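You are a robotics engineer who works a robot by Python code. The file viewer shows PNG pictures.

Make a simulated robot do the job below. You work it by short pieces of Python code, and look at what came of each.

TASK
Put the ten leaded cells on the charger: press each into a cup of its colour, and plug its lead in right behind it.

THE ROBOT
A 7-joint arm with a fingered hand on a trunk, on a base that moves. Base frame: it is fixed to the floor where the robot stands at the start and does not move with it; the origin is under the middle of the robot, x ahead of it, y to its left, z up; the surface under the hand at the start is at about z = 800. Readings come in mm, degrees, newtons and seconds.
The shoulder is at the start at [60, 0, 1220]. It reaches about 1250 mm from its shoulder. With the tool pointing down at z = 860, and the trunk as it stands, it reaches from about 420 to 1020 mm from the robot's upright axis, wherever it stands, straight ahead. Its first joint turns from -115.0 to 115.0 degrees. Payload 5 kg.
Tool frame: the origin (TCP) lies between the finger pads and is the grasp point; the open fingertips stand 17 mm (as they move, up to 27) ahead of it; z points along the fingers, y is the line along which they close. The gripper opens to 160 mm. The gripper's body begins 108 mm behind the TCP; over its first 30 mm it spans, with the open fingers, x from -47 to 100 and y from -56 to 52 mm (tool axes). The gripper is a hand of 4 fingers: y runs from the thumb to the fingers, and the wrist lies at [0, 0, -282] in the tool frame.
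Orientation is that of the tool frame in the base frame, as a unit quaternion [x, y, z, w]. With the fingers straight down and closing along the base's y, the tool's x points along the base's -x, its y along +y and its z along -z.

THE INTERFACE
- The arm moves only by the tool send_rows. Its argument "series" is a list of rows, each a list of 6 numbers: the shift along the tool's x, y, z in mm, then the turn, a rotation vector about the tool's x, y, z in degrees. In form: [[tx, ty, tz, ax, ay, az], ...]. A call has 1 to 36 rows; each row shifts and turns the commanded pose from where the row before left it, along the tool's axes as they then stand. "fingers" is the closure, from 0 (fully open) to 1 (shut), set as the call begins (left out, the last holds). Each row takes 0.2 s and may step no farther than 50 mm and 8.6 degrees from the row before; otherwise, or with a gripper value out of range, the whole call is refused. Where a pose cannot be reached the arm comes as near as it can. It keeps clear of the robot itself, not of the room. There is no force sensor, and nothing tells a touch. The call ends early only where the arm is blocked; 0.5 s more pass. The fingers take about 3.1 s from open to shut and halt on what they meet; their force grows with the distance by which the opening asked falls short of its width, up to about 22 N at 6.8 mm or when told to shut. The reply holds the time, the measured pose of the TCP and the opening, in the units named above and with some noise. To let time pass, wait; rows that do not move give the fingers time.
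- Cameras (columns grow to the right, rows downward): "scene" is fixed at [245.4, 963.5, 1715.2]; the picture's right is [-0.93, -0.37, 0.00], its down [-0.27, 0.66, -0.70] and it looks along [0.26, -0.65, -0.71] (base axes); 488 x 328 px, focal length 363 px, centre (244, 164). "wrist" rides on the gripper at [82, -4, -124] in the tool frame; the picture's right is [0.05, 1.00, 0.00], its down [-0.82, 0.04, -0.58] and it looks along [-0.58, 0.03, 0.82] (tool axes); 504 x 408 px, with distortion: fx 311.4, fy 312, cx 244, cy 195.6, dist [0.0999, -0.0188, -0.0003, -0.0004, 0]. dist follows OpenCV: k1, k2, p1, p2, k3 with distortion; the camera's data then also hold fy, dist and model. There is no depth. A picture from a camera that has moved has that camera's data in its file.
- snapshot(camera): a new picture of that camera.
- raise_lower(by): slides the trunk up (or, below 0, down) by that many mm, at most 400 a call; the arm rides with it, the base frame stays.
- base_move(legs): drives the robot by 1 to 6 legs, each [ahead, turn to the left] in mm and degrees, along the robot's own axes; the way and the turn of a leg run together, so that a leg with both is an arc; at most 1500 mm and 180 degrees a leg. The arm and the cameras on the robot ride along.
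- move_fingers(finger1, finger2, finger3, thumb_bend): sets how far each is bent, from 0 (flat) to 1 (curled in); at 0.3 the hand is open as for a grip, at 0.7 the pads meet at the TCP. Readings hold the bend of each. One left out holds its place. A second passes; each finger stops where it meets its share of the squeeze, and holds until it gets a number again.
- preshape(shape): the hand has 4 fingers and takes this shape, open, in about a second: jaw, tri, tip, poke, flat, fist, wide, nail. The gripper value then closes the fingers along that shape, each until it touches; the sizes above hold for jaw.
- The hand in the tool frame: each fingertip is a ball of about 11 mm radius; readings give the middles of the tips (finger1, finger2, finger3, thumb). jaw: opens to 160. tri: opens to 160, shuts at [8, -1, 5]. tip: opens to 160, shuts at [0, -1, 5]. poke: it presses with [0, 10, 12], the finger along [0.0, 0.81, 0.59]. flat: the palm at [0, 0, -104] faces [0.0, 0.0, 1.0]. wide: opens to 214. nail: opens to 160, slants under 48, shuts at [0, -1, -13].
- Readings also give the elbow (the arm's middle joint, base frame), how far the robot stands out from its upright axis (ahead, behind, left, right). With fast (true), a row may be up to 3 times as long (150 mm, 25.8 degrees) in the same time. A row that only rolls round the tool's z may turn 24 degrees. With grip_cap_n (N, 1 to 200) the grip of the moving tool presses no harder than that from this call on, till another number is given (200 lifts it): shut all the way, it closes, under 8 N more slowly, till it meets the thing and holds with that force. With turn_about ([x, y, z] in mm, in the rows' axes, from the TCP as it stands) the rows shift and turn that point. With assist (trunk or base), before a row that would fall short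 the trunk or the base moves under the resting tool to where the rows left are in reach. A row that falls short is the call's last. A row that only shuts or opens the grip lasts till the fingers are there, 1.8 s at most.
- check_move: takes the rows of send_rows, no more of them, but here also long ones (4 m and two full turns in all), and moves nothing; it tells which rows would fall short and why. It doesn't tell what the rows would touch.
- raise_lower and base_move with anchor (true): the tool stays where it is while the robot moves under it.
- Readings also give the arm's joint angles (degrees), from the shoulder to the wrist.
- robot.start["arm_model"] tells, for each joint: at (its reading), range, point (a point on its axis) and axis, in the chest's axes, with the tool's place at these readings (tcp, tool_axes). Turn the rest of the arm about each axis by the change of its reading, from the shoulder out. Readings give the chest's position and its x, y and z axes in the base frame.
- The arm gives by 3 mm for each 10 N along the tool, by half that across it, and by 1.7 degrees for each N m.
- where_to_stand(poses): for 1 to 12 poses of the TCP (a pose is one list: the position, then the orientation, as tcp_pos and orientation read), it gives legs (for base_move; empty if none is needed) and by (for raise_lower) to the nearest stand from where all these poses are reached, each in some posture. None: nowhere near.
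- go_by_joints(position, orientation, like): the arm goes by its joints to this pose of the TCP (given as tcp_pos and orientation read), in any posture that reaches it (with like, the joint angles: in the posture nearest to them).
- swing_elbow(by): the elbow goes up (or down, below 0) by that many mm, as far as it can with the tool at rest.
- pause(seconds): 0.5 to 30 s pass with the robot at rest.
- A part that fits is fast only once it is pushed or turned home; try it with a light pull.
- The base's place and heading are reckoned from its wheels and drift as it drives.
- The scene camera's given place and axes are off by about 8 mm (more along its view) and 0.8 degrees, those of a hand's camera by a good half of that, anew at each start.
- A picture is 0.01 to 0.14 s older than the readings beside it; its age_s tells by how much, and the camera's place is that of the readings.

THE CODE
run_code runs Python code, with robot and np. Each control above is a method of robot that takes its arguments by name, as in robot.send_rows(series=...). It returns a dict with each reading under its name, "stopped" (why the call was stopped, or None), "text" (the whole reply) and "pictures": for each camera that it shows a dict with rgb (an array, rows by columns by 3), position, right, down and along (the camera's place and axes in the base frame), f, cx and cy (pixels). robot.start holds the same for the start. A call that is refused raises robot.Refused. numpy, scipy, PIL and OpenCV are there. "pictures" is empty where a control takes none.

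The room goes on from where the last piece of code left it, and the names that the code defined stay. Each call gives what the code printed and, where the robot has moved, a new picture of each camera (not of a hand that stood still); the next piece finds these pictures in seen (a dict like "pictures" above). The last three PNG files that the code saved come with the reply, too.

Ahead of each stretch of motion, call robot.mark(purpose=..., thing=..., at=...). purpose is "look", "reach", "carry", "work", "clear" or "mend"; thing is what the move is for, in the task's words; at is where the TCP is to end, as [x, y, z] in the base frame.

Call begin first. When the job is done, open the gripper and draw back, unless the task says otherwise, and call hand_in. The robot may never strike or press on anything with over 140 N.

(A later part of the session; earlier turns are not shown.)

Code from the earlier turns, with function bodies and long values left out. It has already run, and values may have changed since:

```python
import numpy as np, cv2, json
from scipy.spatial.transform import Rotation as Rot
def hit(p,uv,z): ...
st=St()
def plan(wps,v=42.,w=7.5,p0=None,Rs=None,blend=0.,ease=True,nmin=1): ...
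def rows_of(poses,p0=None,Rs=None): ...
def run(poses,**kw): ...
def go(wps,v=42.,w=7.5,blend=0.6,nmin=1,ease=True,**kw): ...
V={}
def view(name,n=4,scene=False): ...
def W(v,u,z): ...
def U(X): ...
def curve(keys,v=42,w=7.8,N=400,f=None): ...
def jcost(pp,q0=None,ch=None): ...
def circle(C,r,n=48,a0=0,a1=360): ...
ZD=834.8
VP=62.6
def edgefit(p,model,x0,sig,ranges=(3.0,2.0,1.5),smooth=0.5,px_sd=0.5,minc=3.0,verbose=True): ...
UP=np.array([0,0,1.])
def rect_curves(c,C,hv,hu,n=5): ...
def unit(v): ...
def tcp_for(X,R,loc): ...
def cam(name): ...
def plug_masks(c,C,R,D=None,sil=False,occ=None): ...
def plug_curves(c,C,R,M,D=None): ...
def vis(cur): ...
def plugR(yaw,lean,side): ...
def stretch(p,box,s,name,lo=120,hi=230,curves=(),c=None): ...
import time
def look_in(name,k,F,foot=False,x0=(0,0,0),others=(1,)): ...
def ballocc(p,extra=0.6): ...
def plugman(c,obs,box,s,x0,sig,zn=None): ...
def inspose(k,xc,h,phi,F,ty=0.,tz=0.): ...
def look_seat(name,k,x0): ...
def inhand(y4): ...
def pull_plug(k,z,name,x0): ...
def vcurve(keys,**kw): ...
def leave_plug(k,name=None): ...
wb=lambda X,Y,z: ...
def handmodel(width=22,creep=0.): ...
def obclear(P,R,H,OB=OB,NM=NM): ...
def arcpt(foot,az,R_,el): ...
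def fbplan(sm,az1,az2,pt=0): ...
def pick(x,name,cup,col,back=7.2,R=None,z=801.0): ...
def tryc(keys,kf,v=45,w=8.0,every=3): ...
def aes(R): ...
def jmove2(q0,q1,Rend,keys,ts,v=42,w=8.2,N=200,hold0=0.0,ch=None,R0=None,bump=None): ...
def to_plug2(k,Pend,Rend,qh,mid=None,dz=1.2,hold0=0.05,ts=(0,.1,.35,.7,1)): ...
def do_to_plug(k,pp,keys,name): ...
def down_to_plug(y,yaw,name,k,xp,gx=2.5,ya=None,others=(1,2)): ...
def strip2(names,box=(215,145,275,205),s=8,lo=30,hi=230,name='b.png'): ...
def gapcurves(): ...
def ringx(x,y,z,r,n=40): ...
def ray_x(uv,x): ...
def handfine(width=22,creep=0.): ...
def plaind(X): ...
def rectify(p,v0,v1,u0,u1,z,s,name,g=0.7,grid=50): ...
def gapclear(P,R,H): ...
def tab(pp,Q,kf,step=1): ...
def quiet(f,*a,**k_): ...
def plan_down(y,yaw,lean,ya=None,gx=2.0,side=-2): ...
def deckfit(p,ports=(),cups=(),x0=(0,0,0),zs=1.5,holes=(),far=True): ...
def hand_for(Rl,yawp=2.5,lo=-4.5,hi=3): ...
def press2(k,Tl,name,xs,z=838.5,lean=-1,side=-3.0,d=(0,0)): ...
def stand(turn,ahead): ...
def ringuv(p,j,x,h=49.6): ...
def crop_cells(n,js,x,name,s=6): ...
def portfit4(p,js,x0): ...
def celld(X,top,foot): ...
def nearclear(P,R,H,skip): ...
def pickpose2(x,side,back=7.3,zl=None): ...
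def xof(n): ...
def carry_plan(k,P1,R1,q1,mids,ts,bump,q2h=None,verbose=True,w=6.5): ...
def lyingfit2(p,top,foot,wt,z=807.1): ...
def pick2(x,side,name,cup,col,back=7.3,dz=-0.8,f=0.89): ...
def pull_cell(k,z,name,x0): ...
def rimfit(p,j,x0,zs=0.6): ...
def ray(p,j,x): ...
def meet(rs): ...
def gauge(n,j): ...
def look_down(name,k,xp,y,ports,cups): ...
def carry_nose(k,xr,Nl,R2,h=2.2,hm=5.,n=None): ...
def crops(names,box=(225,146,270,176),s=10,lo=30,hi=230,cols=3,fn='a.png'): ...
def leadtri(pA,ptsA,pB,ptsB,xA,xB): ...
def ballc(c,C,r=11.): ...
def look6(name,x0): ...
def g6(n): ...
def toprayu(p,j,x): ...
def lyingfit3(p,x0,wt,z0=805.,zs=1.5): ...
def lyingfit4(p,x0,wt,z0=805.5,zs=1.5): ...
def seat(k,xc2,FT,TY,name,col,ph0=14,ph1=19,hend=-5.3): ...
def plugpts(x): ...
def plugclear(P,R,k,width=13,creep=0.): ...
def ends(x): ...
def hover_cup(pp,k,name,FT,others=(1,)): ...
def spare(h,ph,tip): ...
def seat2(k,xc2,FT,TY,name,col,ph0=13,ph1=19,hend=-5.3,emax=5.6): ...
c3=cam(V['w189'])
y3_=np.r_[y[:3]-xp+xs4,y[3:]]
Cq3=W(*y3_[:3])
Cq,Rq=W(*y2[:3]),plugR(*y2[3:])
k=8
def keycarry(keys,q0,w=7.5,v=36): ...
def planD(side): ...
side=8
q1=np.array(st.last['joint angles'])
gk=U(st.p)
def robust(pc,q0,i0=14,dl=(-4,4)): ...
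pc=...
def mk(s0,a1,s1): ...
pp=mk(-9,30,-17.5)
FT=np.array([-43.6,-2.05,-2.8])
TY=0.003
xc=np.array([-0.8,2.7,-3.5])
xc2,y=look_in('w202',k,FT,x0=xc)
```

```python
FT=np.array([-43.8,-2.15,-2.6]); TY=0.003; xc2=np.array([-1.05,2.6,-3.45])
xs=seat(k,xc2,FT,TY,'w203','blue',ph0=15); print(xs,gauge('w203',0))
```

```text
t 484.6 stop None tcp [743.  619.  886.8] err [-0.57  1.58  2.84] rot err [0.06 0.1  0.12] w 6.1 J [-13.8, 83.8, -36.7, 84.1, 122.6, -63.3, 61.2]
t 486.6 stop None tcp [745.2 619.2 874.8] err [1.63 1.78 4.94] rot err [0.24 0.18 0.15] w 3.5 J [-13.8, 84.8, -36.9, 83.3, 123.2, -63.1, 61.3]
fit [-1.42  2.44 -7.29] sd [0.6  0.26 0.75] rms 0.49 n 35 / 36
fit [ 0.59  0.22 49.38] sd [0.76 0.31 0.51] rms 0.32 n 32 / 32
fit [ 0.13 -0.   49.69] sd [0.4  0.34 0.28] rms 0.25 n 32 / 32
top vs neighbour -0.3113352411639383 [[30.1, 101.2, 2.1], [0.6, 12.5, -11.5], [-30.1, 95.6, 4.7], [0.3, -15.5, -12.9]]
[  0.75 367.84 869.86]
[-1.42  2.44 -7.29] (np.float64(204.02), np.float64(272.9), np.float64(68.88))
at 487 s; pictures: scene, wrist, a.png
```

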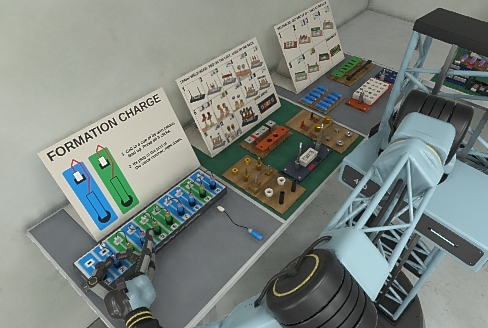

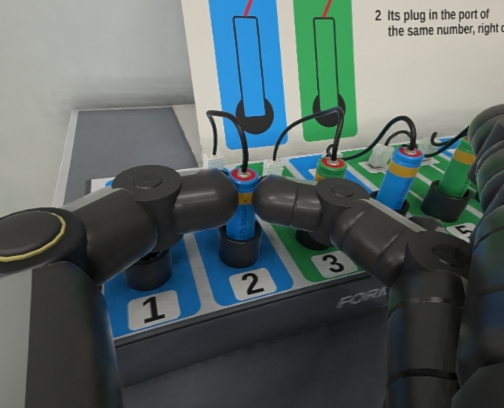

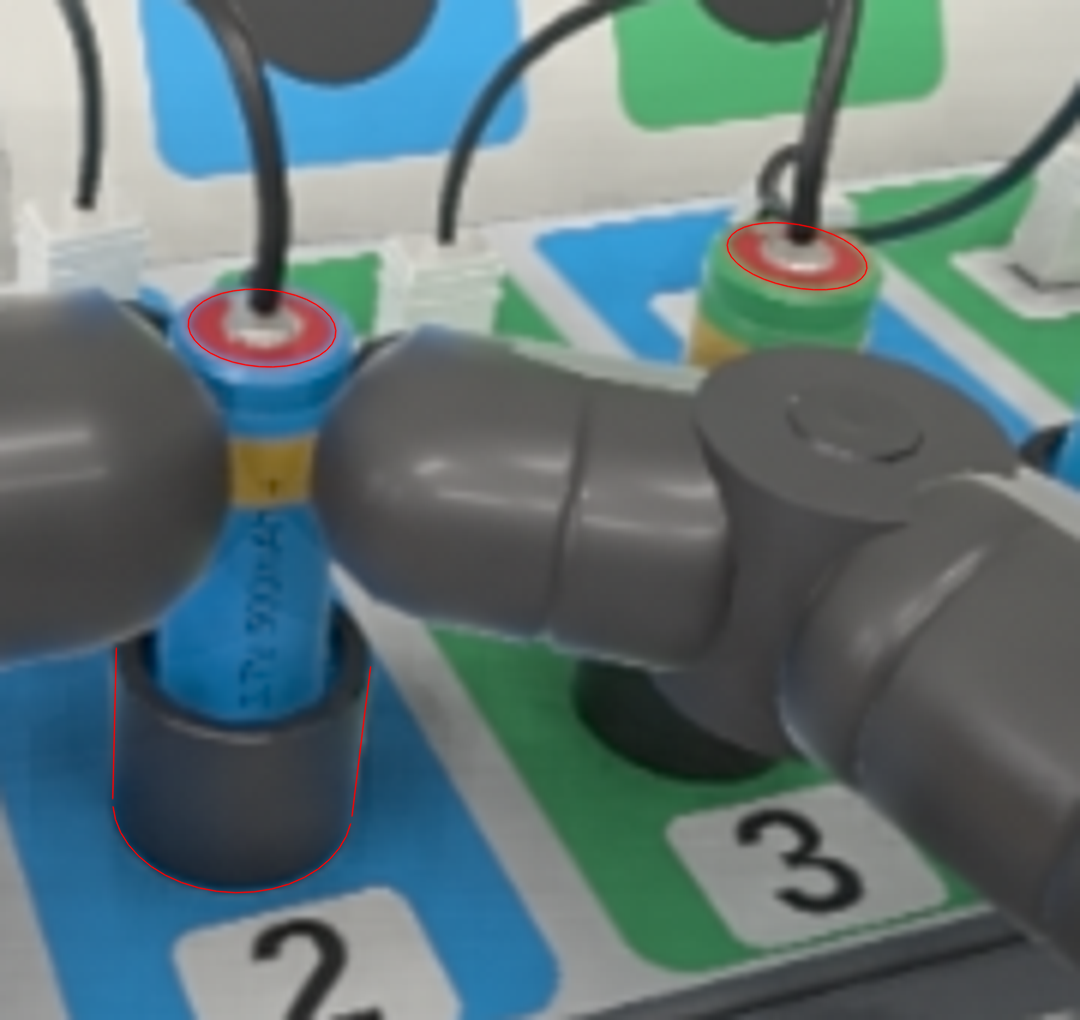

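```python
xs2=pull_cell(k,874.35,'w204',xc2+[0,0,0.5]); print(xs2,gauge('w203',0),gauge('w204',0))
strip2(['w203','w204'],box=(205,140,346,280),s=5,lo=0,hi=220) 
```

```text
t 487.1 stop None tcp [745.  619.2 874.9] err [1.43 1.78 0.55] rot err [0.06 0.1  0.12] w 3.5 J [-13.9, 84.6, -36.8, 83.6, 123.1, -63.0, 61.3]
fit [-0.98  2.48 -3.03] sd [0.61 0.25 0.74] rms 0.55 n 35 / 36
fit [ 0.38  0.18 49.41] sd [0.57 0.24 0.39] rms 0.3 n 32 / 32
fit [ 0.04 -0.14 49.67] sd [0.38 0.32 0.26] rms 0.21 n 32 / 32
top vs neighbour -0.2596628241464245 [[30.2, 98.6, 2.7], [0.6, 12.5, -11.5], [-30.1, 95.6, 4.7], [0.3, -15.5, -12.9]]
hand rose 0.10000000000002274
[-0.98  2.48 -3.03] (np.float64(204.02), np.float64(272.9), np.float64(68.88)) (np.float64(204.04), np.float64(272.52), np.float64(68.49))
at 487 s; pictures: scene, wrist, a.png, b.png
```

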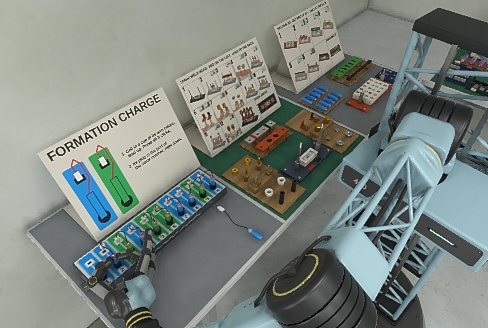

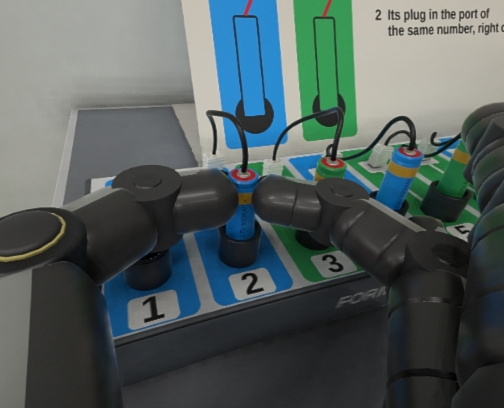

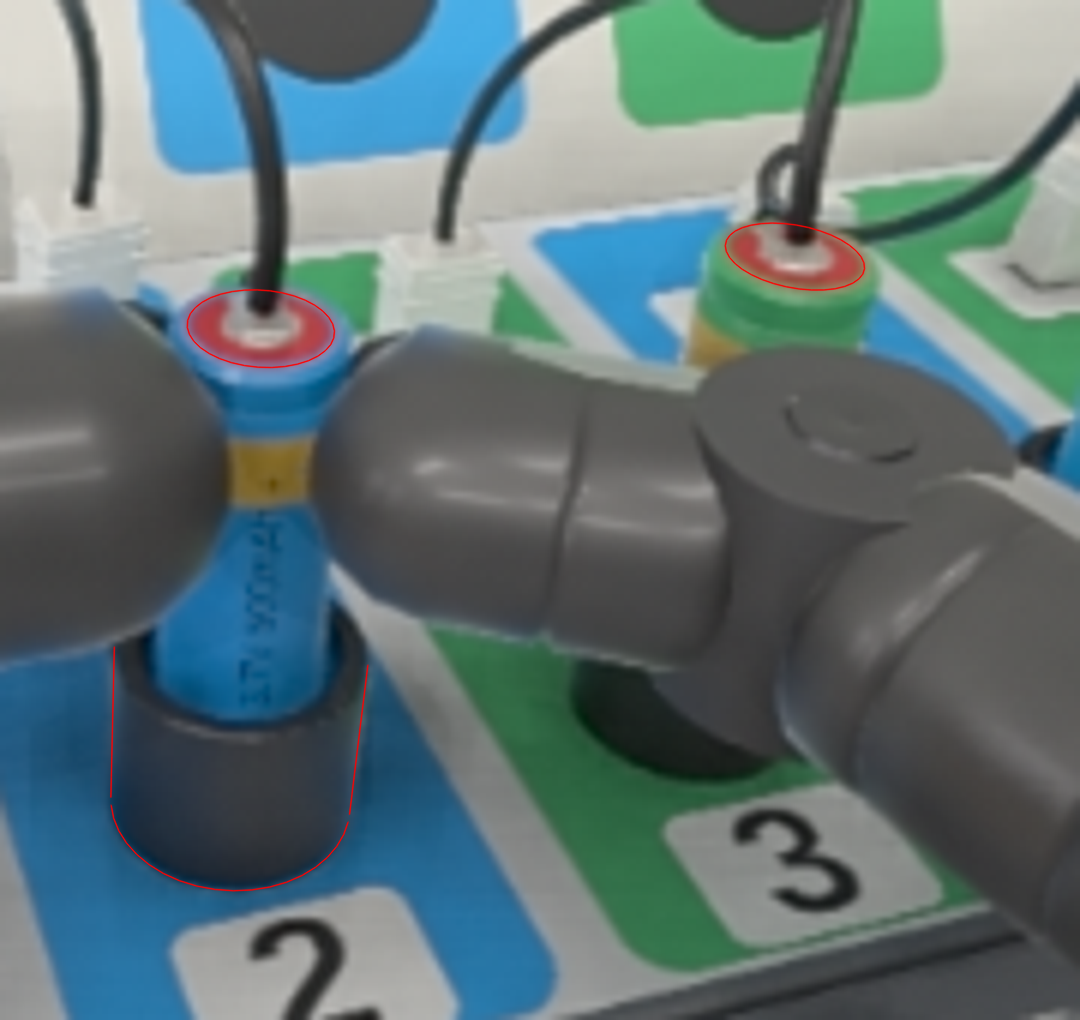

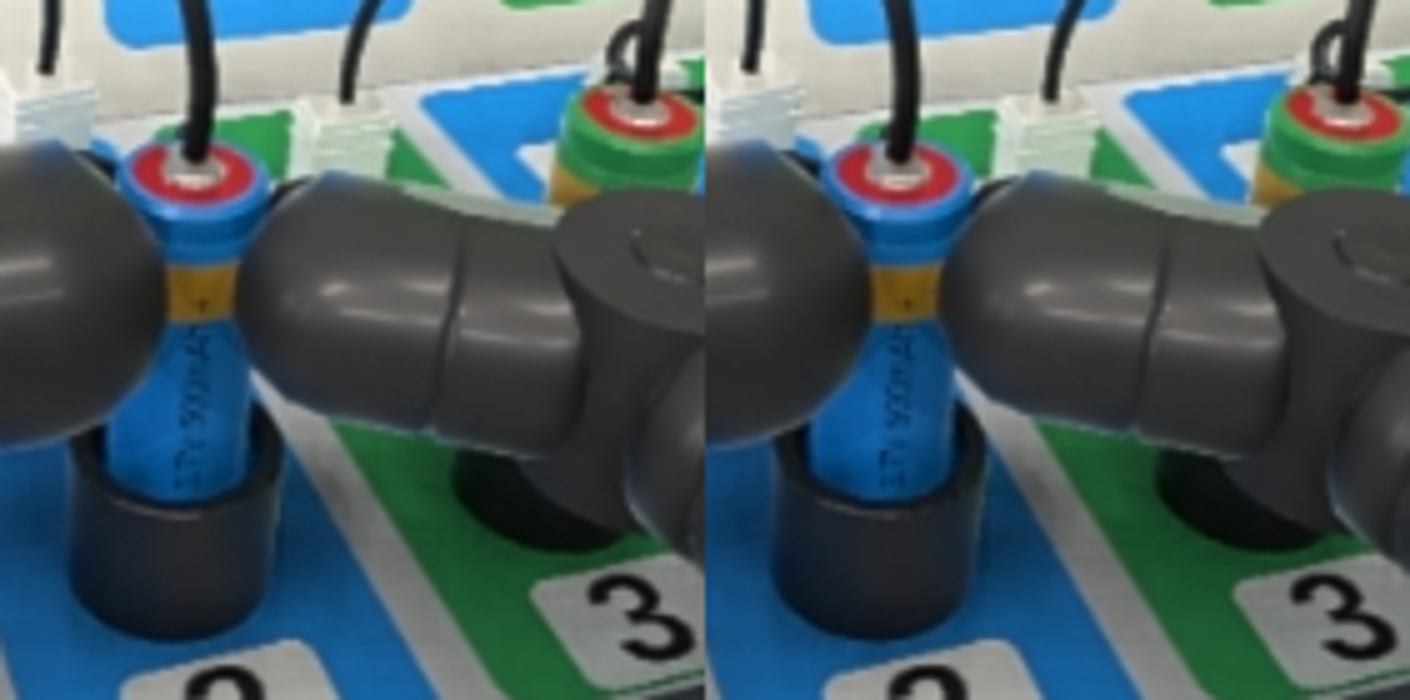

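```python
p=V['w204']; c=cam(p)
pl=U(hit(c,(213.7,153.7),858.5+xs2[2]))-xs2; print(pl-[VP,46*k,0])
pp,Q,keys=to_plug2(k,W(pl[0]-1,pl[1]+3,932),plugR(0,0,-2),[22,52,-25,82,25,43,-64],dz=0.3)
assert 'every row is in reach' in robot.check_move(series=rows_of(pp))['text']
print(np.round(Q[::3]).astype(int).tolist(),np.abs(np.diff(Q,axis=0)).max(),np.round(robust(pp,np.array(st.last['joint angles']),i0=4,dl=(-8,8))[0],1))
robot.mark(purpose='clear',thing='cell in cup %d'%(10-k),at=[float(x) for x in keys[1]])
run([(keys[0],st.R)]*5,fingers=0.86,grip_cap_n=5); assert st.last['width']>19
xs4=look_seat('w205',k,xs2)
```

```text
[  6.26  -4.76 858.5 ]
27 2020 0.0 [ 24.  53. -23.  82.  26.  49. -62.] [ 29.  52. -13.  82.  17.  47. -56.] {'sign': (97, 16), 'b2': (424, 0), 'b3': (928, 1), 'leads': (16, 25), 'cups': (28, 0), 'deck': (40, 0), 'table': (45, 0), 'posts': (508, 1)}
[[-14, 85, -37, 84, 123, -63, 61], [-16, 77, -35, 93, 115, -56, 53], [-15, 63, -33, 104, 104, -42, 38], [-11, 52, -33, 111, 93, -27, 22], [-6, 46, -34, 114, 79, -11, 9], [6, 42, -28, 111, 58, 1, -1], [17, 41, -21, 106, 45, 12, -16], [24, 43, -17, 99, 34, 25, -31], [28, 47, -15, 90, 24, 37, -45], [29, 52, -13, 82, 17, 47, -56]] 7.556580036948219 [[2020.2    7.6  -13.5]
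 [  -3.     9.4  -10.7]
 [   3.8    6.2  -17.5]]
t 489.3 stop None tcp [744.4 618.3 876.9] err [0.83 0.88 2.85] rot err [0.32 0.21 0.07] w 21.6 J [-13.8, 84.6, -36.8, 83.6, 123.1, -63.1, 61.3]
fit [-1.3   2.51 -3.95] sd [0.74 0.3  0.92] rms 0.51 n 35 / 36
fit [ 0.49  0.01 49.51] sd [0.66 0.27 0.45] rms 0.26 n 32 / 32
fit [ 0.04 -0.15 49.52] sd [0.38 0.32 0.27] rms 0.27 n 32 / 32
top vs neighbour -0.01774696812255172 [[29.4, 125.1, -14.9], [0.3, 21.6, -11.3], [-30.2, 124.5, -14.8], [0.3, -23.7, -14.3]]
at 489 s; pictures: scene, wrist, a.png
```

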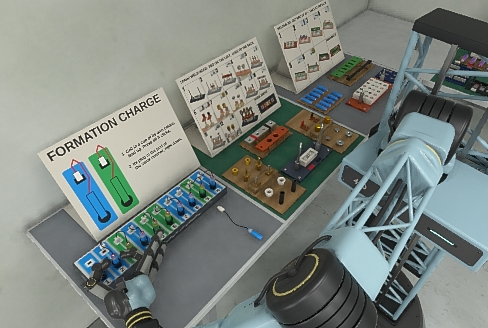

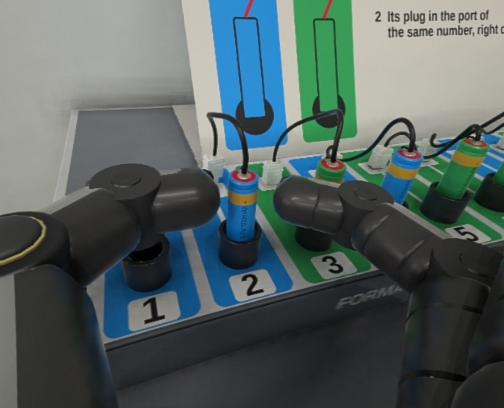

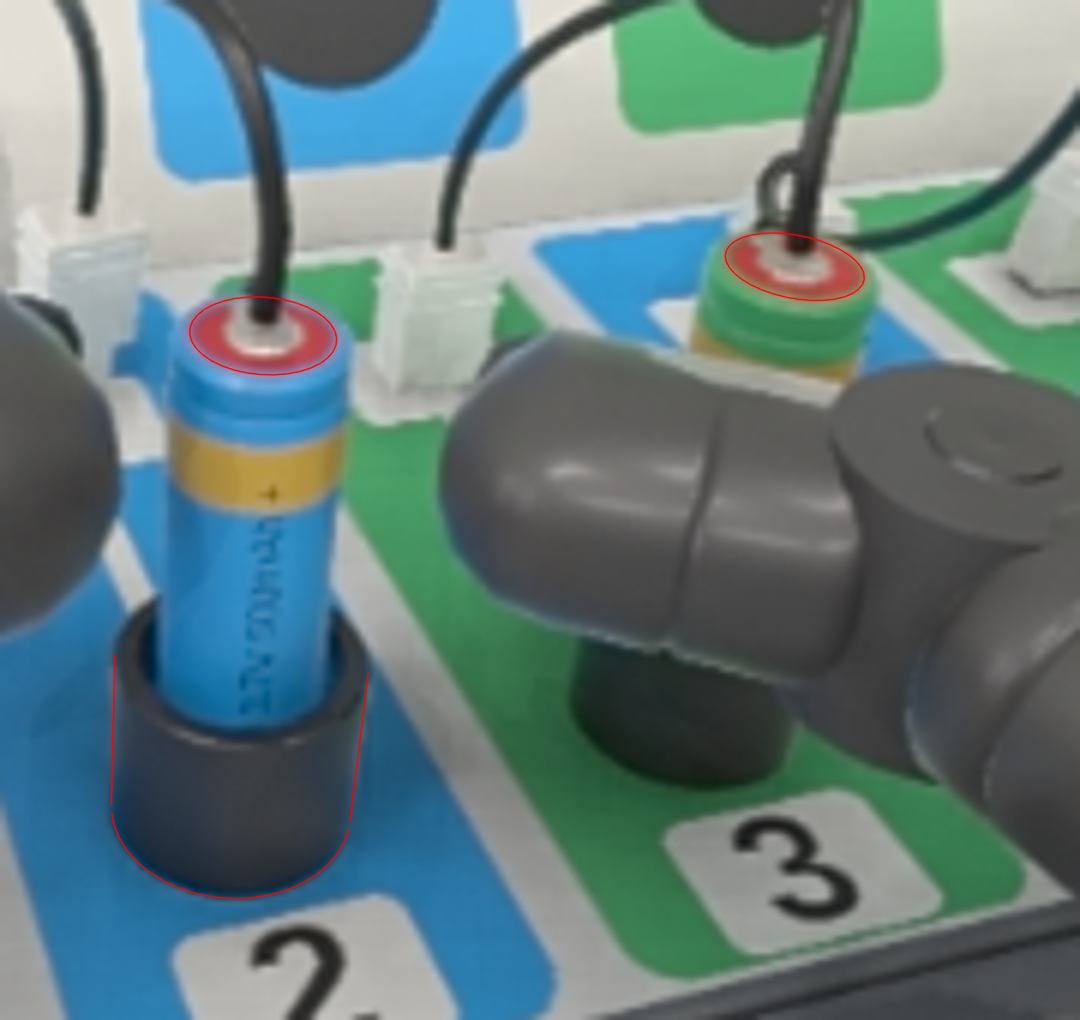

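```python
robot.mark(purpose='reach',thing='plug of the cell in cup %d'%(10-k),at=[float(x) for x in W(U(keys[-1])[0],U(keys[-1])[1],853)])
run(pp); time.sleep(0.5)
p=view('w206',n=8,scene=True); c=cam(p)
def sqfit(p,js,x0,zs=1.5,ports=(),cups=(),front=()):
    """white squares' outlines (js), full ports, cups, and front edges of squares with a plug in"""
    c=cam(p)
    def m(x):
        out=[]
        for j in ports: out+=rect_curves(c,W(*(x+[VP,46*j,ZD])),3.3,4.85)
        for j in js: out+=rect_curves(c,W(*(x+[VP,46*j,ZD])),8.6,11.3)
        for j in cups: out.append((c,circle(W(*(x+[0,46*j,ZD+17.8])),10.77,32),None,None))
        for j in front: out.append((c,np.array([W(*(x+[VP-8.6,46*j+t,ZD])) for t in (-8,-7,-6,-5,-4,4,5,6,7,8)]),None,None))
        return out
    x=edgefit(p,m,x0,[2,2,zs],ranges=(3,2,1.5)); return x,[X for _,X,_,_ in m(x)]
xp,cu=sqfit(p,(9,8,7,6),(-2,2.2,-2.5),ports=(9,))
stretch(p,(100,40,380,170),4,'b.png',0,250,curves=cu,c=c)
box=(216,94,260,138); stretch(p,box,22,'a.png',80,245)
```

```text
t 495.3 stop None tcp [807.9 595.7 935. ] err [1.04 0.64 3.  ] rot err [-0.32  0.02 -0.01] w 21.6 J [29.9, 52.0, -12.9, 81.6, 16.3, 46.6, -55.9]
fit [-2.65  2.44 -2.97] sd [0.11 0.06 0.25] rms 0.4 n 90 / 100
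at 495 s; pictures: scene, wrist, b.png, a.png
```

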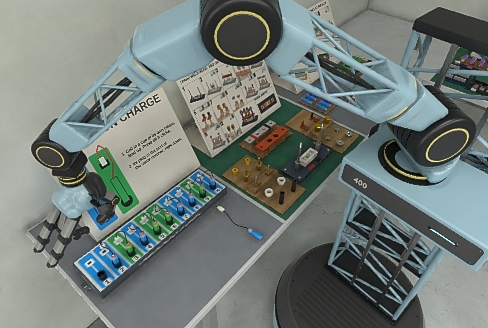

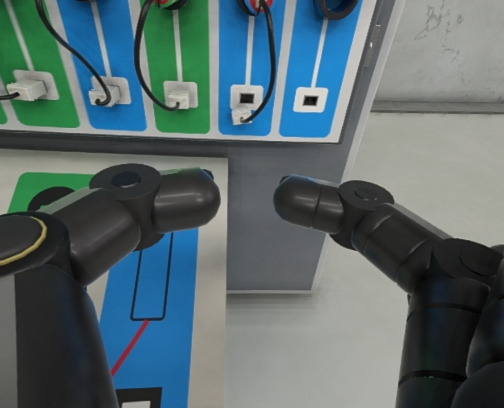

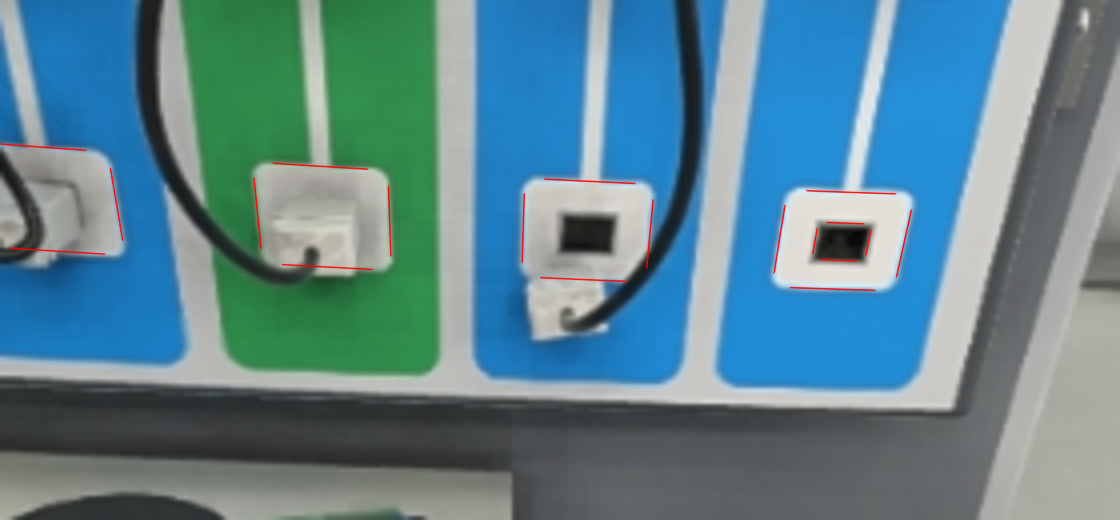

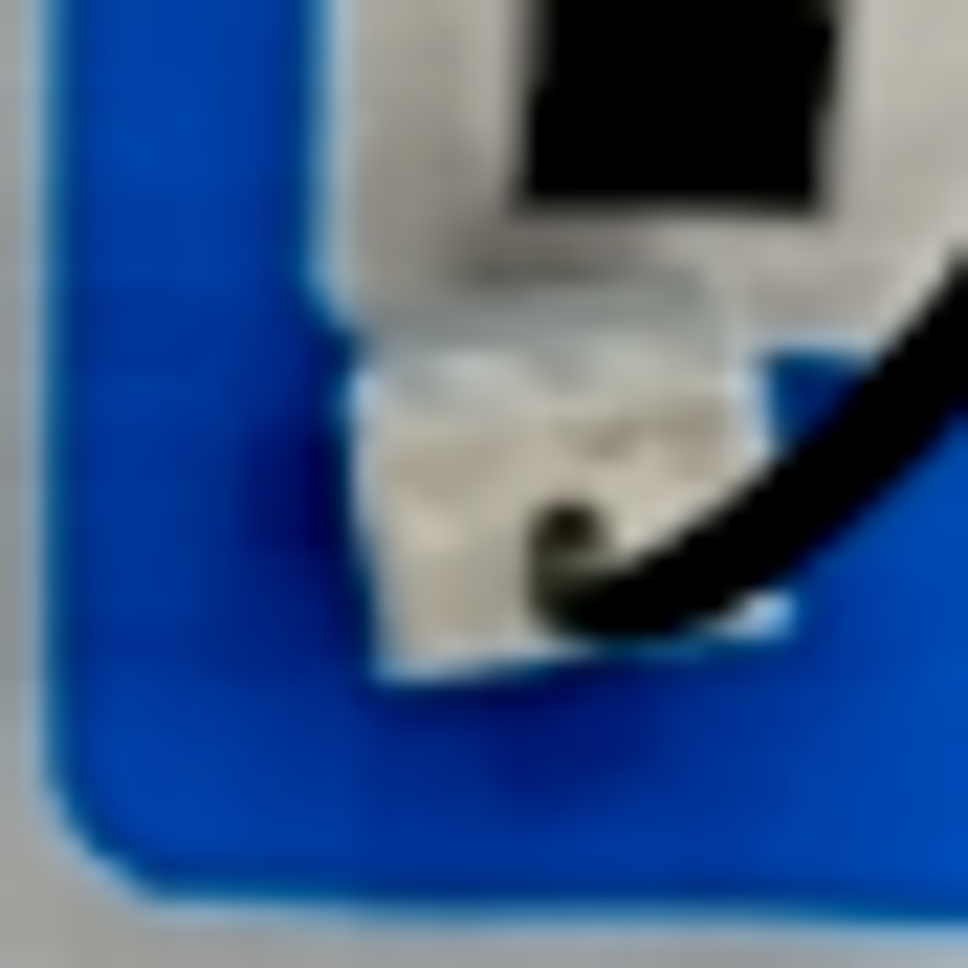

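```python
y=plugman(c,{'tbL':(378,682),'tbR':(795,630),'tfL':(352,432),'tfR':(758,385),'shL':(358,328),'shR':(722,275),'lead':(568,535)},box[:2],22,[68,46*k-1,855.5,10,-8,0],[5,5,2,10,12,10],zn=(ZD+xp[2],0.4))
Cq,Rq=W(*y[:3]),plugR(*y[3:]); pc=vis(plug_curves(c,Cq,Rq,plug_masks(c,Cq,Rq)))
stretch(p,box,22,'b.png',60,250,curves=pc,c=c)
print('nose rel port',U(plugpts(y)['nc'])-xp-[VP,46*k,ZD],'top',y[:3]-xp-[VP,46*k,ZD])
c3=cam(V['w205']); y3_=np.r_[y[:3]-xp+xs4,y[3:]]; Cq3=W(*y3_[:3])
stretch(V['w205'],(195,142,240,187),20,'a.png',60,250,curves=vis(plug_curves(c3,Cq3,Rq,plug_masks(c3,Cq3,Rq))),c=c3)
for yaw,lean,sd in ((8,-6,-2.5),(8,-9,-2.5)):
    pa,pb=plan_down(y,yaw,lean,ya=yaw-2,side=sd,gx=2.0)
    P,R=pb[-1]; P=P+R[:,2]*3
    cst,E,Q=jcost(pa+pb)
    print(yaw,lean,sd,len(pa),round(cst),np.round(Q[-1]),plugclear(P,R,k,13,0),plugclear(P,R,k,4,1),plugclear(*pa[-1],k,22,0))
```

```text
[ 65.6  366.46 855.67   9.89  -9.29   0.73] [ 1.2 -0.3 -1.6 -0.2  0.4  0.6 -0.3  0.  -0.4 -0.2  0.5  0.3  0.2 -0.2  0.1 -0.5 -0.1  0.1 -0.  -0.1  0.1]
Traceback (most recent call last):
  File "code361", line 2, in <module>
    Cq,Rq=W(*y[:3]),plugR(*y[3:]); pc=vis(plug_curves(c,Cq,Rq,plug_masks(c,Cq,Rq)))
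                                                              ~~~~~~~~~~^^^^^^^^^
  File "code50", line 24, in plug_masks
    D=PD if D is None else D; bx=boxes(C,R,D); M=[]
                                 ~~~~~^^^^^^^
  File "code50", line 4, in boxes
    return [(C+R[:,2]*D[2]/2,np.array([D[1]/2,D[0]/2,D[2]/2])),(C+R[:,2]*(D[2]+D[5]/2),np.array([D[4]/2,D[3]/2,D[5]/2]))]
                                                                               ~^^^
IndexError: index 5 is out of bounds for axis 0 with size 3
at 495 s; pictures: none, as the robot has not moved
```

```python
PD=np.array([12.,7.2,17,8,5,6.7])
Cq,Rq=W(*y[:3]),plugR(*y[3:]); pc=vis(plug_curves(c,Cq,Rq,plug_masks(c,Cq,Rq)))
stretch(p,box,22,'b.png',60,250,curves=pc,c=c)
print('nose rel port',U(plugpts(y)['nc'])-xp-[VP,46*k,ZD],'top',y[:3]-xp-[VP,46*k,ZD])
c3=cam(V['w205']); y3_=np.r_[y[:3]-xp+xs4,y[3:]]; Cq3=W(*y3_[:3])
stretch(V['w205'],(195,142,240,187),20,'a.png',60,250,curves=vis(plug_curves(c3,Cq3,Rq,plug_masks(c3,Cq3,Rq))),c=c3)
for yaw,lean,sd in ((8,-6,-2.5),(8,-9,-2.5)):
    pa,pb=plan_down(y,yaw,lean,ya=yaw-2,side=sd,gx=2.0)
    P,R=pb[-1]; P=P+R[:,2]*3
    cst,E,Q=jcost(pa+pb)
    print(yaw,lean,sd,len(pa),round(cst),np.round(Q[-1]),plugclear(P,R,k,13,0),plugclear(P,R,k,4,1),plugclear(*pa[-1],k,22,0))
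```

```text
nose rel port [ 9.47 -3.62  0.45] top [ 5.65 -3.98 23.84]
8 -6 -2.5 5 55 [ 29.  56. -12.  85.  14.  34. -61.] {'deck': 20.5, 'plugs': 9.1, 'cells': 48.4, 'cups': 43.2, 'arcs': 44.9, 'sign': 69.7} {'deck': 7.8, 'plugs': 10.3, 'cells': 45.7, 'cups': 20.6, 'arcs': 44.9, 'sign': 70.4} {'deck': 37.2, 'plugs': 22.6, 'cells': 48.1, 'cups': 51.1, 'arcs': 61.8, 'sign': 78.9}
8 -9 -2.5 5 88 [ 27.  56. -13.  87.  13.  30. -60.] {'deck': 20.5, 'plugs': 8.8, 'cells': 47.9, 'cups': 41.4, 'arcs': 42.5, 'sign': 70.1} {'deck': 6.6, 'plugs': 10.1, 'cells': 43.4, 'cups': 19.9, 'arcs': 42.5, 'sign': 70.8} {'deck': 37.2, 'plugs': 22.3, 'cells': 46.8, 'cups': 50.0, 'arcs': 59.3, 'sign': 80.0}
at 495 s; pictures: b.png, a.png
```

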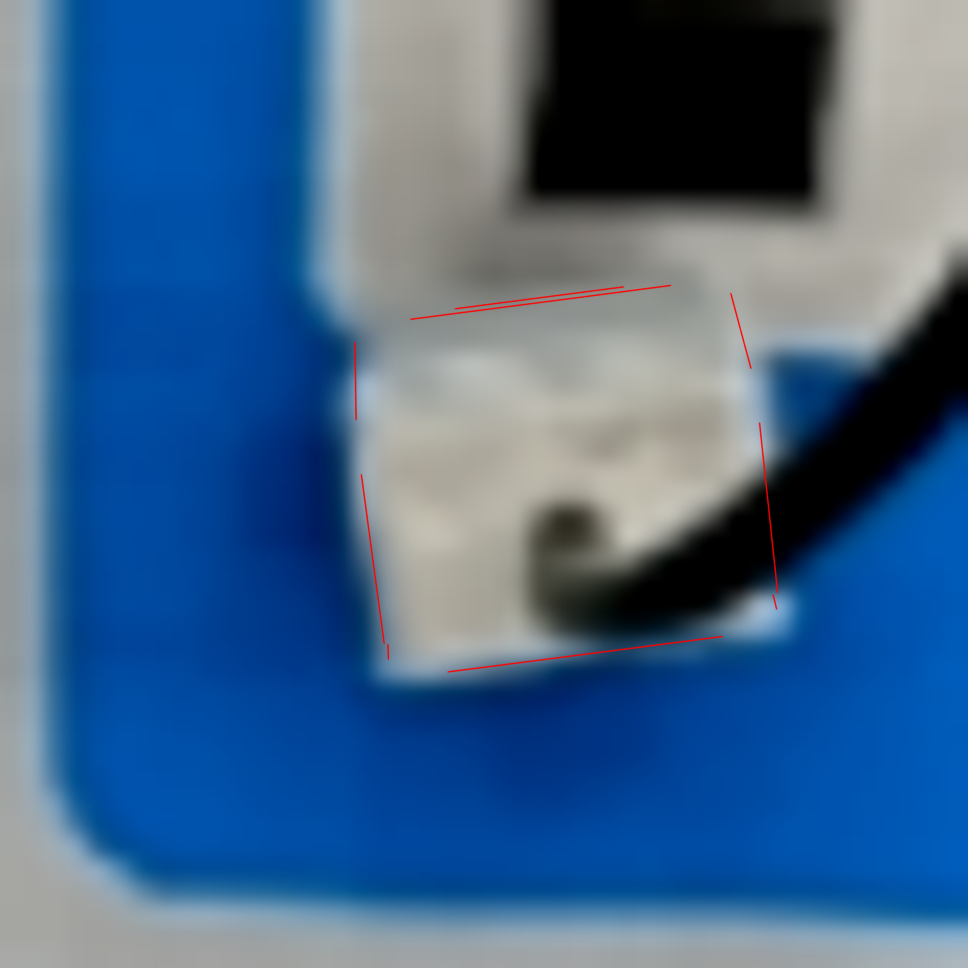

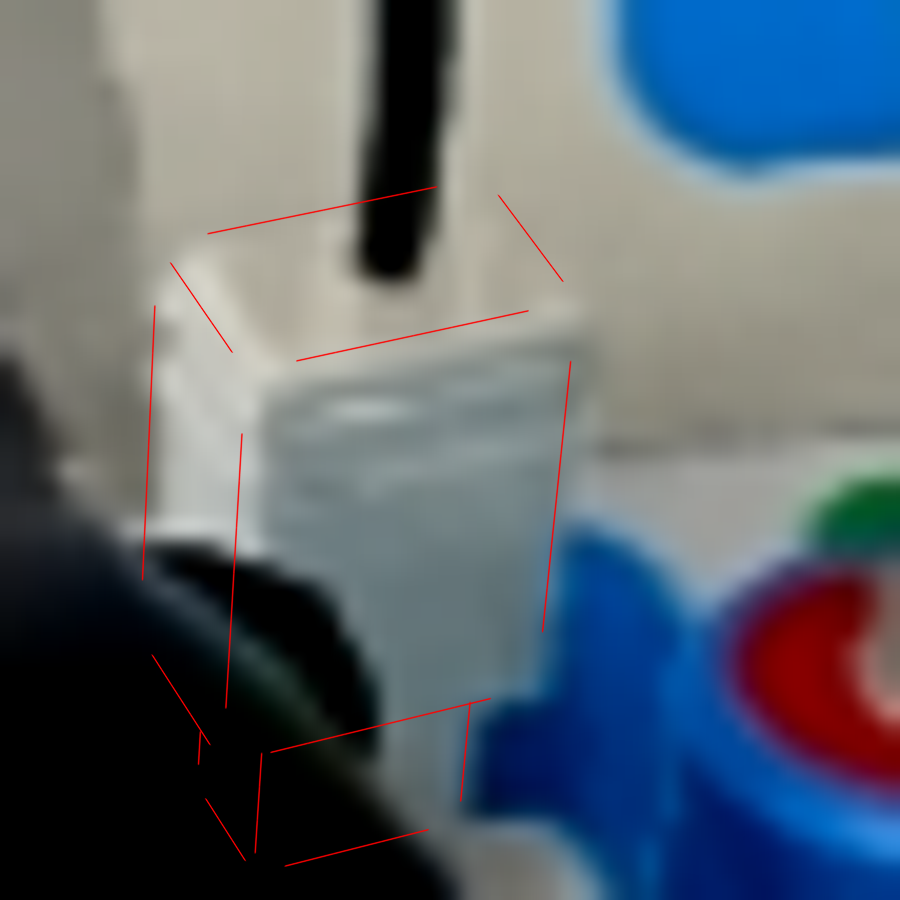

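```python
yy=y.copy(); yy[:3]+=[0.4,0,-0.8]
top=W(*yy[:3]); G=np.array([1.9,-2.2,-4.8]); Rp=plugR(8,-7.5,-2); Ra=plugR(4,-7,-2); R1=plugR(2,-4,-2); ax=-Rp[:,2]
P1=tcp_for(top+unit(ax+UP)*48,R1,G+[2,-4,0]); P2=tcp_for(top+ax*17,Ra,G+[.7,-2,0]); P3=tcp_for(top+ax*3,Rp,G)
pa=plan([(P1,R1,25),(P2,Ra,18)],w=6,blend=0.6); pb=[(P2+(P3-P2)*t,plugR(4+4*t,-7-.5*t,-2)) for t in (.35,.7,1.)]
assert 'every row is in reach' in robot.check_move(series=rows_of(pa+pb))['text']
run(pa); run(pb,fingers=0.93); time.sleep(0.4)
p=view('w207',n=8); c=cam(p); print(st.last['fingertips'])
xq,cu=sqfit(p,(9,),xp+[0.4,0,-0.8],ports=(8,9),cups=(9,),front=(8,7),zs=1.2)
y2=np.r_[y[:3]+xq-xp,y[3:]]
Cq,Rq=W(*y2[:3]),plugR(*y2[3:]); pc=vis(plug_curves(c,Cq,Rq,plug_masks(c,Cq,Rq,occ=ballocc(p))))
stretch(p,(215,145,275,205),16,'b.png',30,230,curves=pc,c=c)
stretch(p,(100,0,454,240),3,'a.png',0,250,curves=cu,c=c)
print('top in tool',st.R.T@(Cq-st.p))
```

```text
t 496.8 stop None tcp [807.8 598.7 869.5] err [ 0.81 -0.41  2.08] rot err [-0.14 -0.14  0.2 ] w 21.6 J [27.2, 55.4, -13.6, 85.5, 14.0, 34.1, -56.5]
t 497.8 stop None tcp [808.7 600.1 856.8] err [1.06 2.4  3.39] rot err [-0.28 -0.01 -0.05] w 12.1 J [28.2, 56.1, -12.1, 85.8, 12.9, 32.1, -60.0]
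[[29.9, 117.0, -8.0], [-0.1, 15.1, -13.2], [-29.4, 120.6, -11.8], [0.0, -18.5, -15.4]]
fit [-1.62  3.16 -4.36] sd [0.06 0.1  0.14] rms 0.6 n 101 / 112
top in tool [ 1.26 -1.6  -1.1 ]
at 498 s; pictures: scene, wrist, b.png, a.png
```

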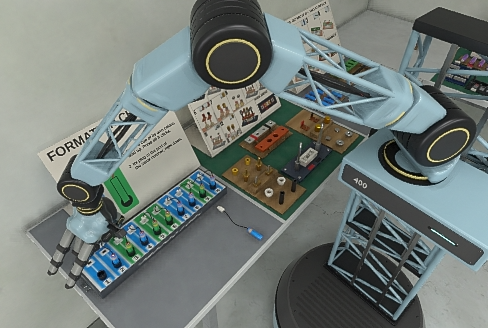

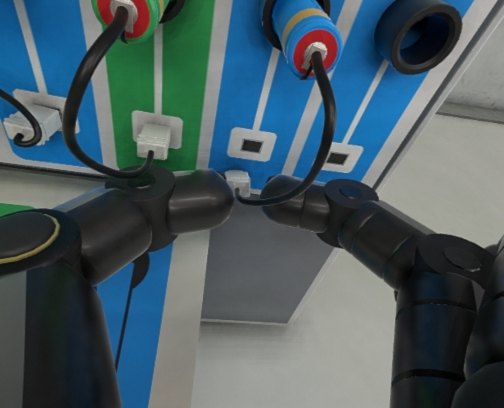

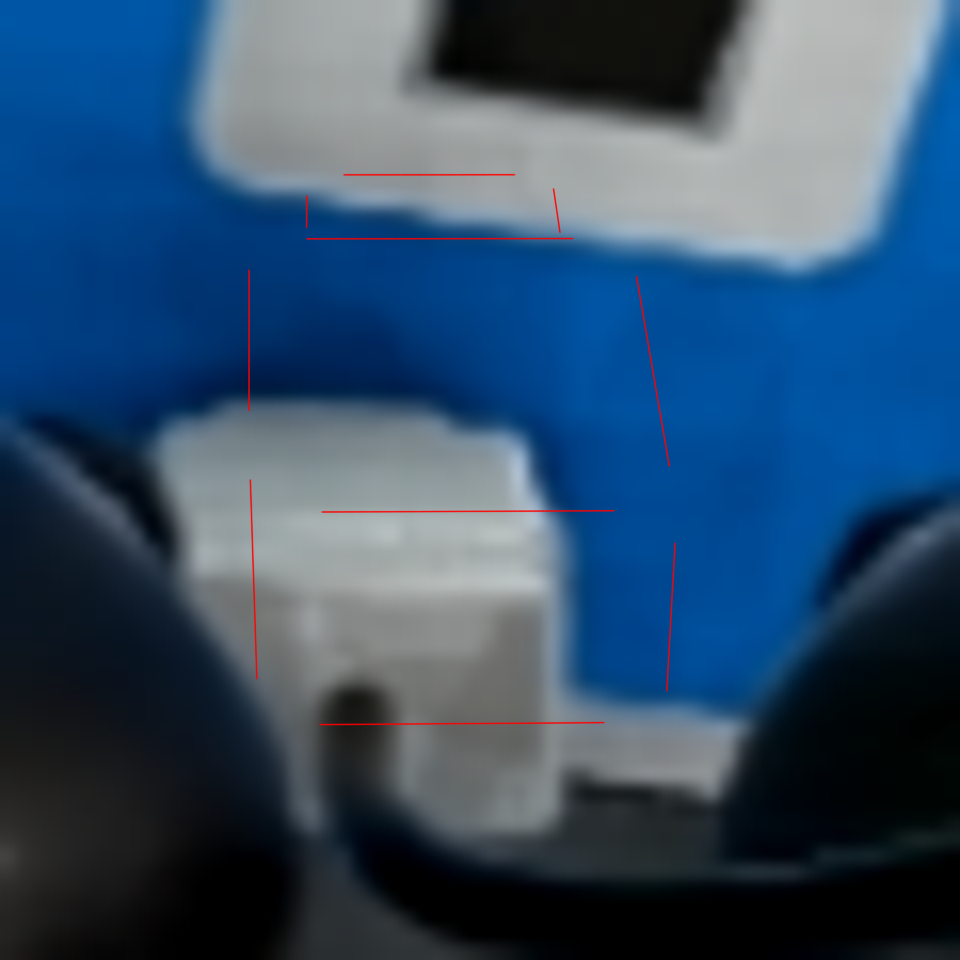

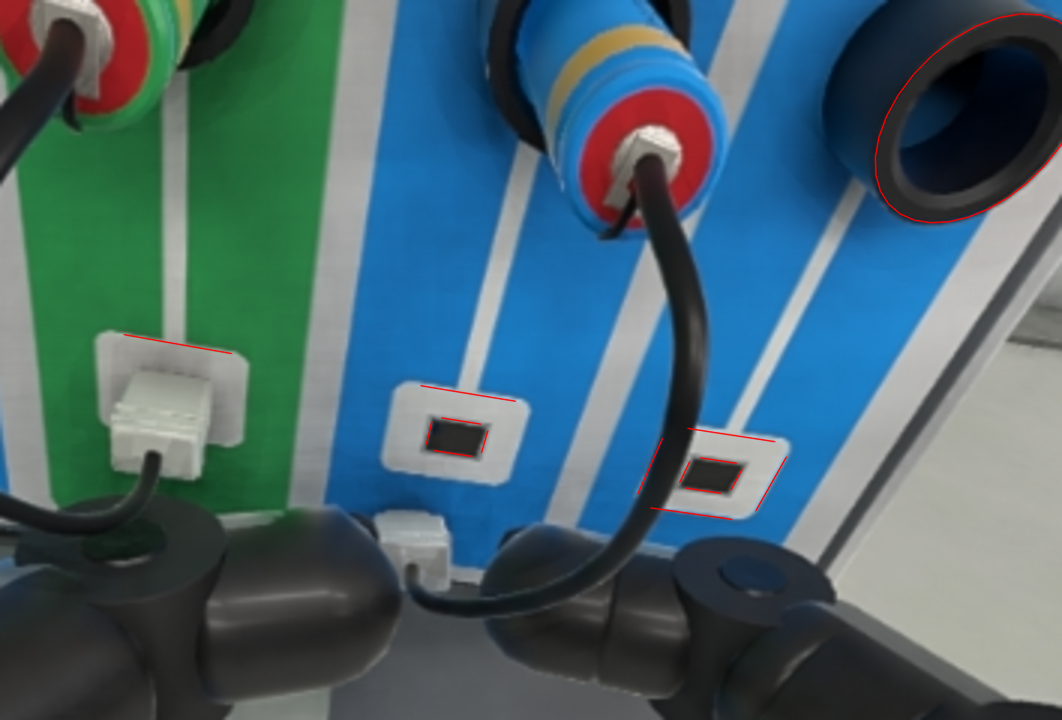

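```python
y2=plugman(c,{'noseL':(222,402),'noseR':(447,410),'shL':(160,428),'shR':(522,440),'tfL':(188,575),'tfR':(557,592),'tbR':(557,832),'lead':(357,710)},(215,145),16,y2+[4,-2,-1,-2,-12,0],[4,4,3,8,10,6],zn=(ZD+xq[2],0.4))
Cq,Rq=W(*y2[:3]),plugR(*y2[3:]); pc=vis(plug_curves(c,Cq,Rq,plug_masks(c,Cq,Rq,occ=ballocc(p))))
stretch(p,(215,150,275,210),16,'b.png',30,230,curves=pc,c=c)
print('top in tool',st.R.T@(Cq-st.p),np.degrees(Rot.from_matrix(st.R.T@Rq).as_rotvec()),'nose',U(plugpts(y2)['nc'])-xq-[VP,46*k,ZD],'top',y2[:3]-xq-[VP,46*k,ZD])
time.sleep(1.0); p2=view('w208',n=8); crops(['w207','w208'],box=(215,150,300,220),s=8,cols=2)
```

```text
[ 71.49 365.14 853.06   6.58 -22.73   0.2 ] [-1.   0.2  0.4  0.7  0.1 -0.8  0.6  0.  -3.1  0.8  2.4  1.  -0.4 -0.9  1.  -0.8 -0.5  0.2 -0.  -0.1 -0.2 -0.1 -0.1]
top in tool [-3.07 -4.35  0.6 ] [  2.55 -15.25   1.13] nose [19.61 -5.05  0.76] top [10.5  -6.02 22.62]
at 498 s; pictures: b.png, a.png
```

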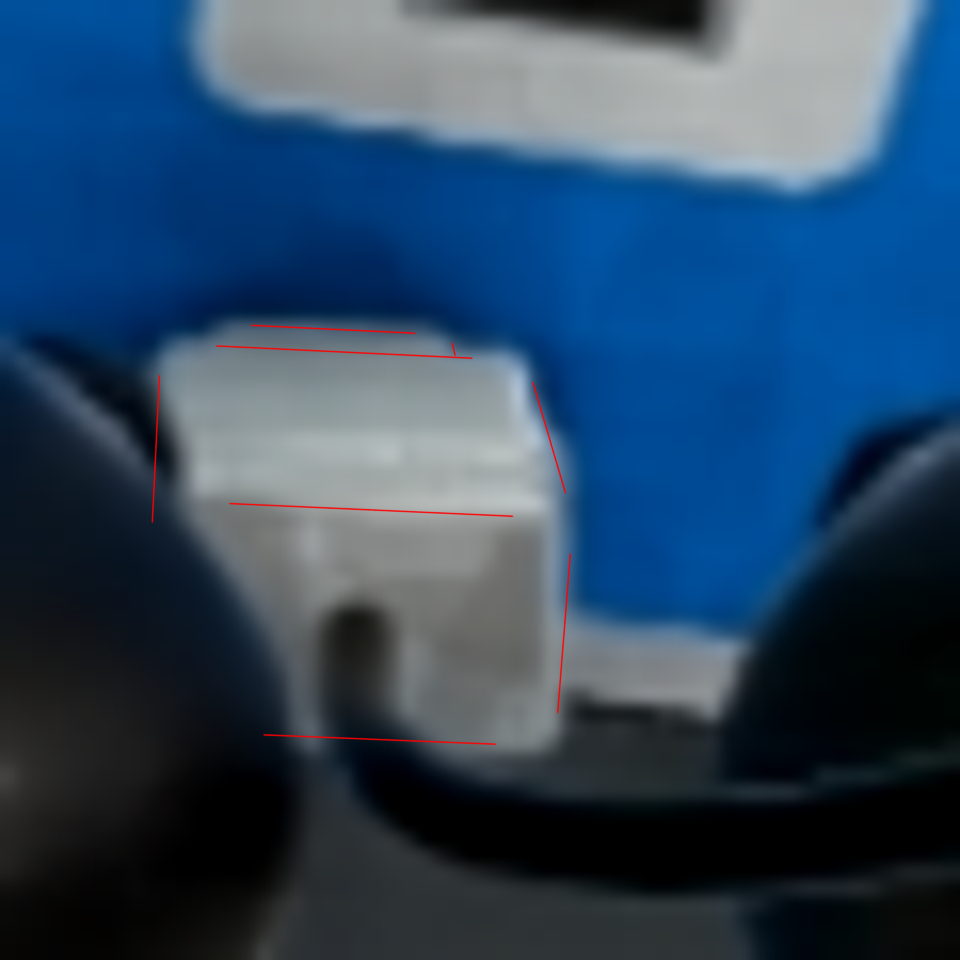

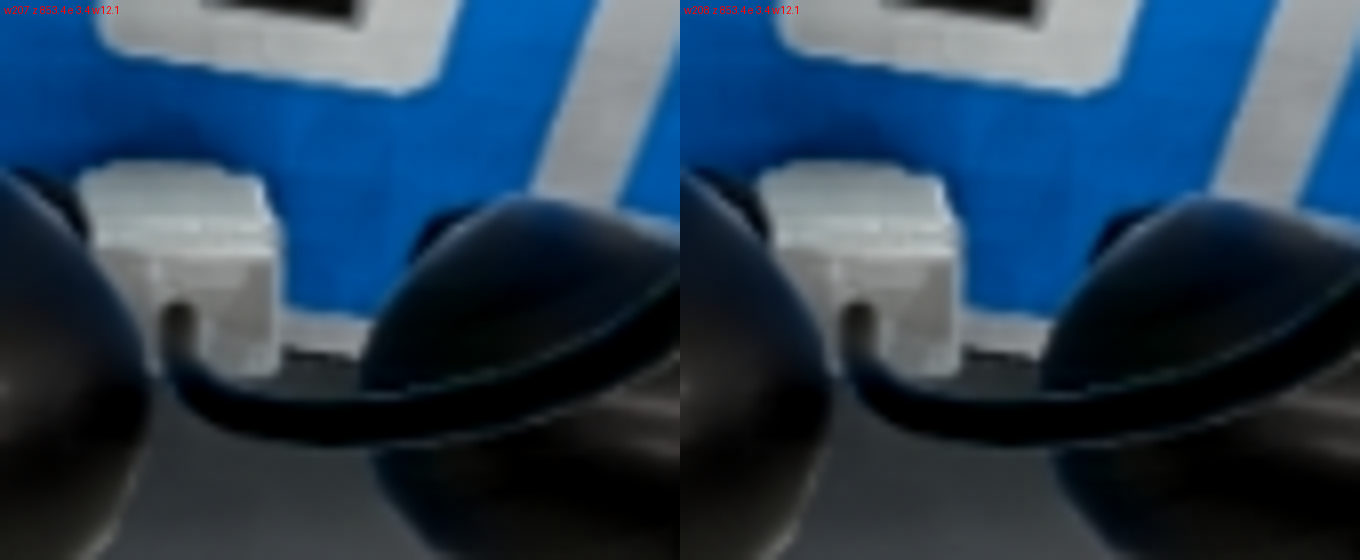

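```python
top=W(*y2[:3]); pp=[]
for G_,ln in (((-0.8,-3.2,0.9),-11),((1.0,-2.3,0.2),-15),((1.7,-2.1,-2.0),-18.5),((1.7,-2.1,-4.0),-20)):
    R_=plugR(7,ln,-3); pp.append((tcp_for(top,R_,np.array(G_)),R_))
print(plugclear(*pp[-1],k,13,0),plugclear(*pp[-1],k,4,1),np.round(jcost(pp)[2][-1]))
run(pp); time.sleep(0.4)
p=view('w209',n=8); c=cam(p); print(st.last['fingertips'])
xq2,cu=sqfit(p,(8,9),xq,ports=(8,9),front=(7,),zs=1.2)
y3=np.r_[y2[:3]+xq2-xq,y2[3:]]
Cq,Rq=W(*y3[:3]),plugR(*y3[3:]); pc=vis(plug_curves(c,Cq,Rq,plug_masks(c,Cq,Rq,occ=ballocc(p))))
stretch(p,(215,145,275,205),16,'b.png',30,230,curves=pc,c=c)
print('top in tool',st.R.T@(Cq-st.p))
```

```text
{'deck': 18.4, 'plugs': 7.0, 'cells': 40.6, 'cups': 34.2, 'arcs': 29.2, 'sign': 66.1} {'deck': 1.6, 'plugs': 7.8, 'cells': 34.5, 'cups': 18.1, 'arcs': 29.2, 'sign': 66.7} [ 20.  56. -19.  94.  12.  16. -55.]
t 499.6 stop None tcp [814.6 595.9 854.6] err [1.32 1.31 4.61] rot err [-0.47 -0.16  0.13] w 11.2 J [20.6, 55.3, -18.8, 93.6, 11.7, 16.3, -54.5]
[[29.9, 122.0, -13.1], [-0.2, 15.7, -12.1], [-30.1, 123.5, -15.0], [0.3, -16.9, -15.0]]
fit [-2.46  1.97 -4.78] sd [0.23 0.13 0.24] rms 0.54 n 75 / 90
top in tool [ 2.76 -3.18 -3.99]
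at 500 s; pictures: scene, wrist, b.png
```

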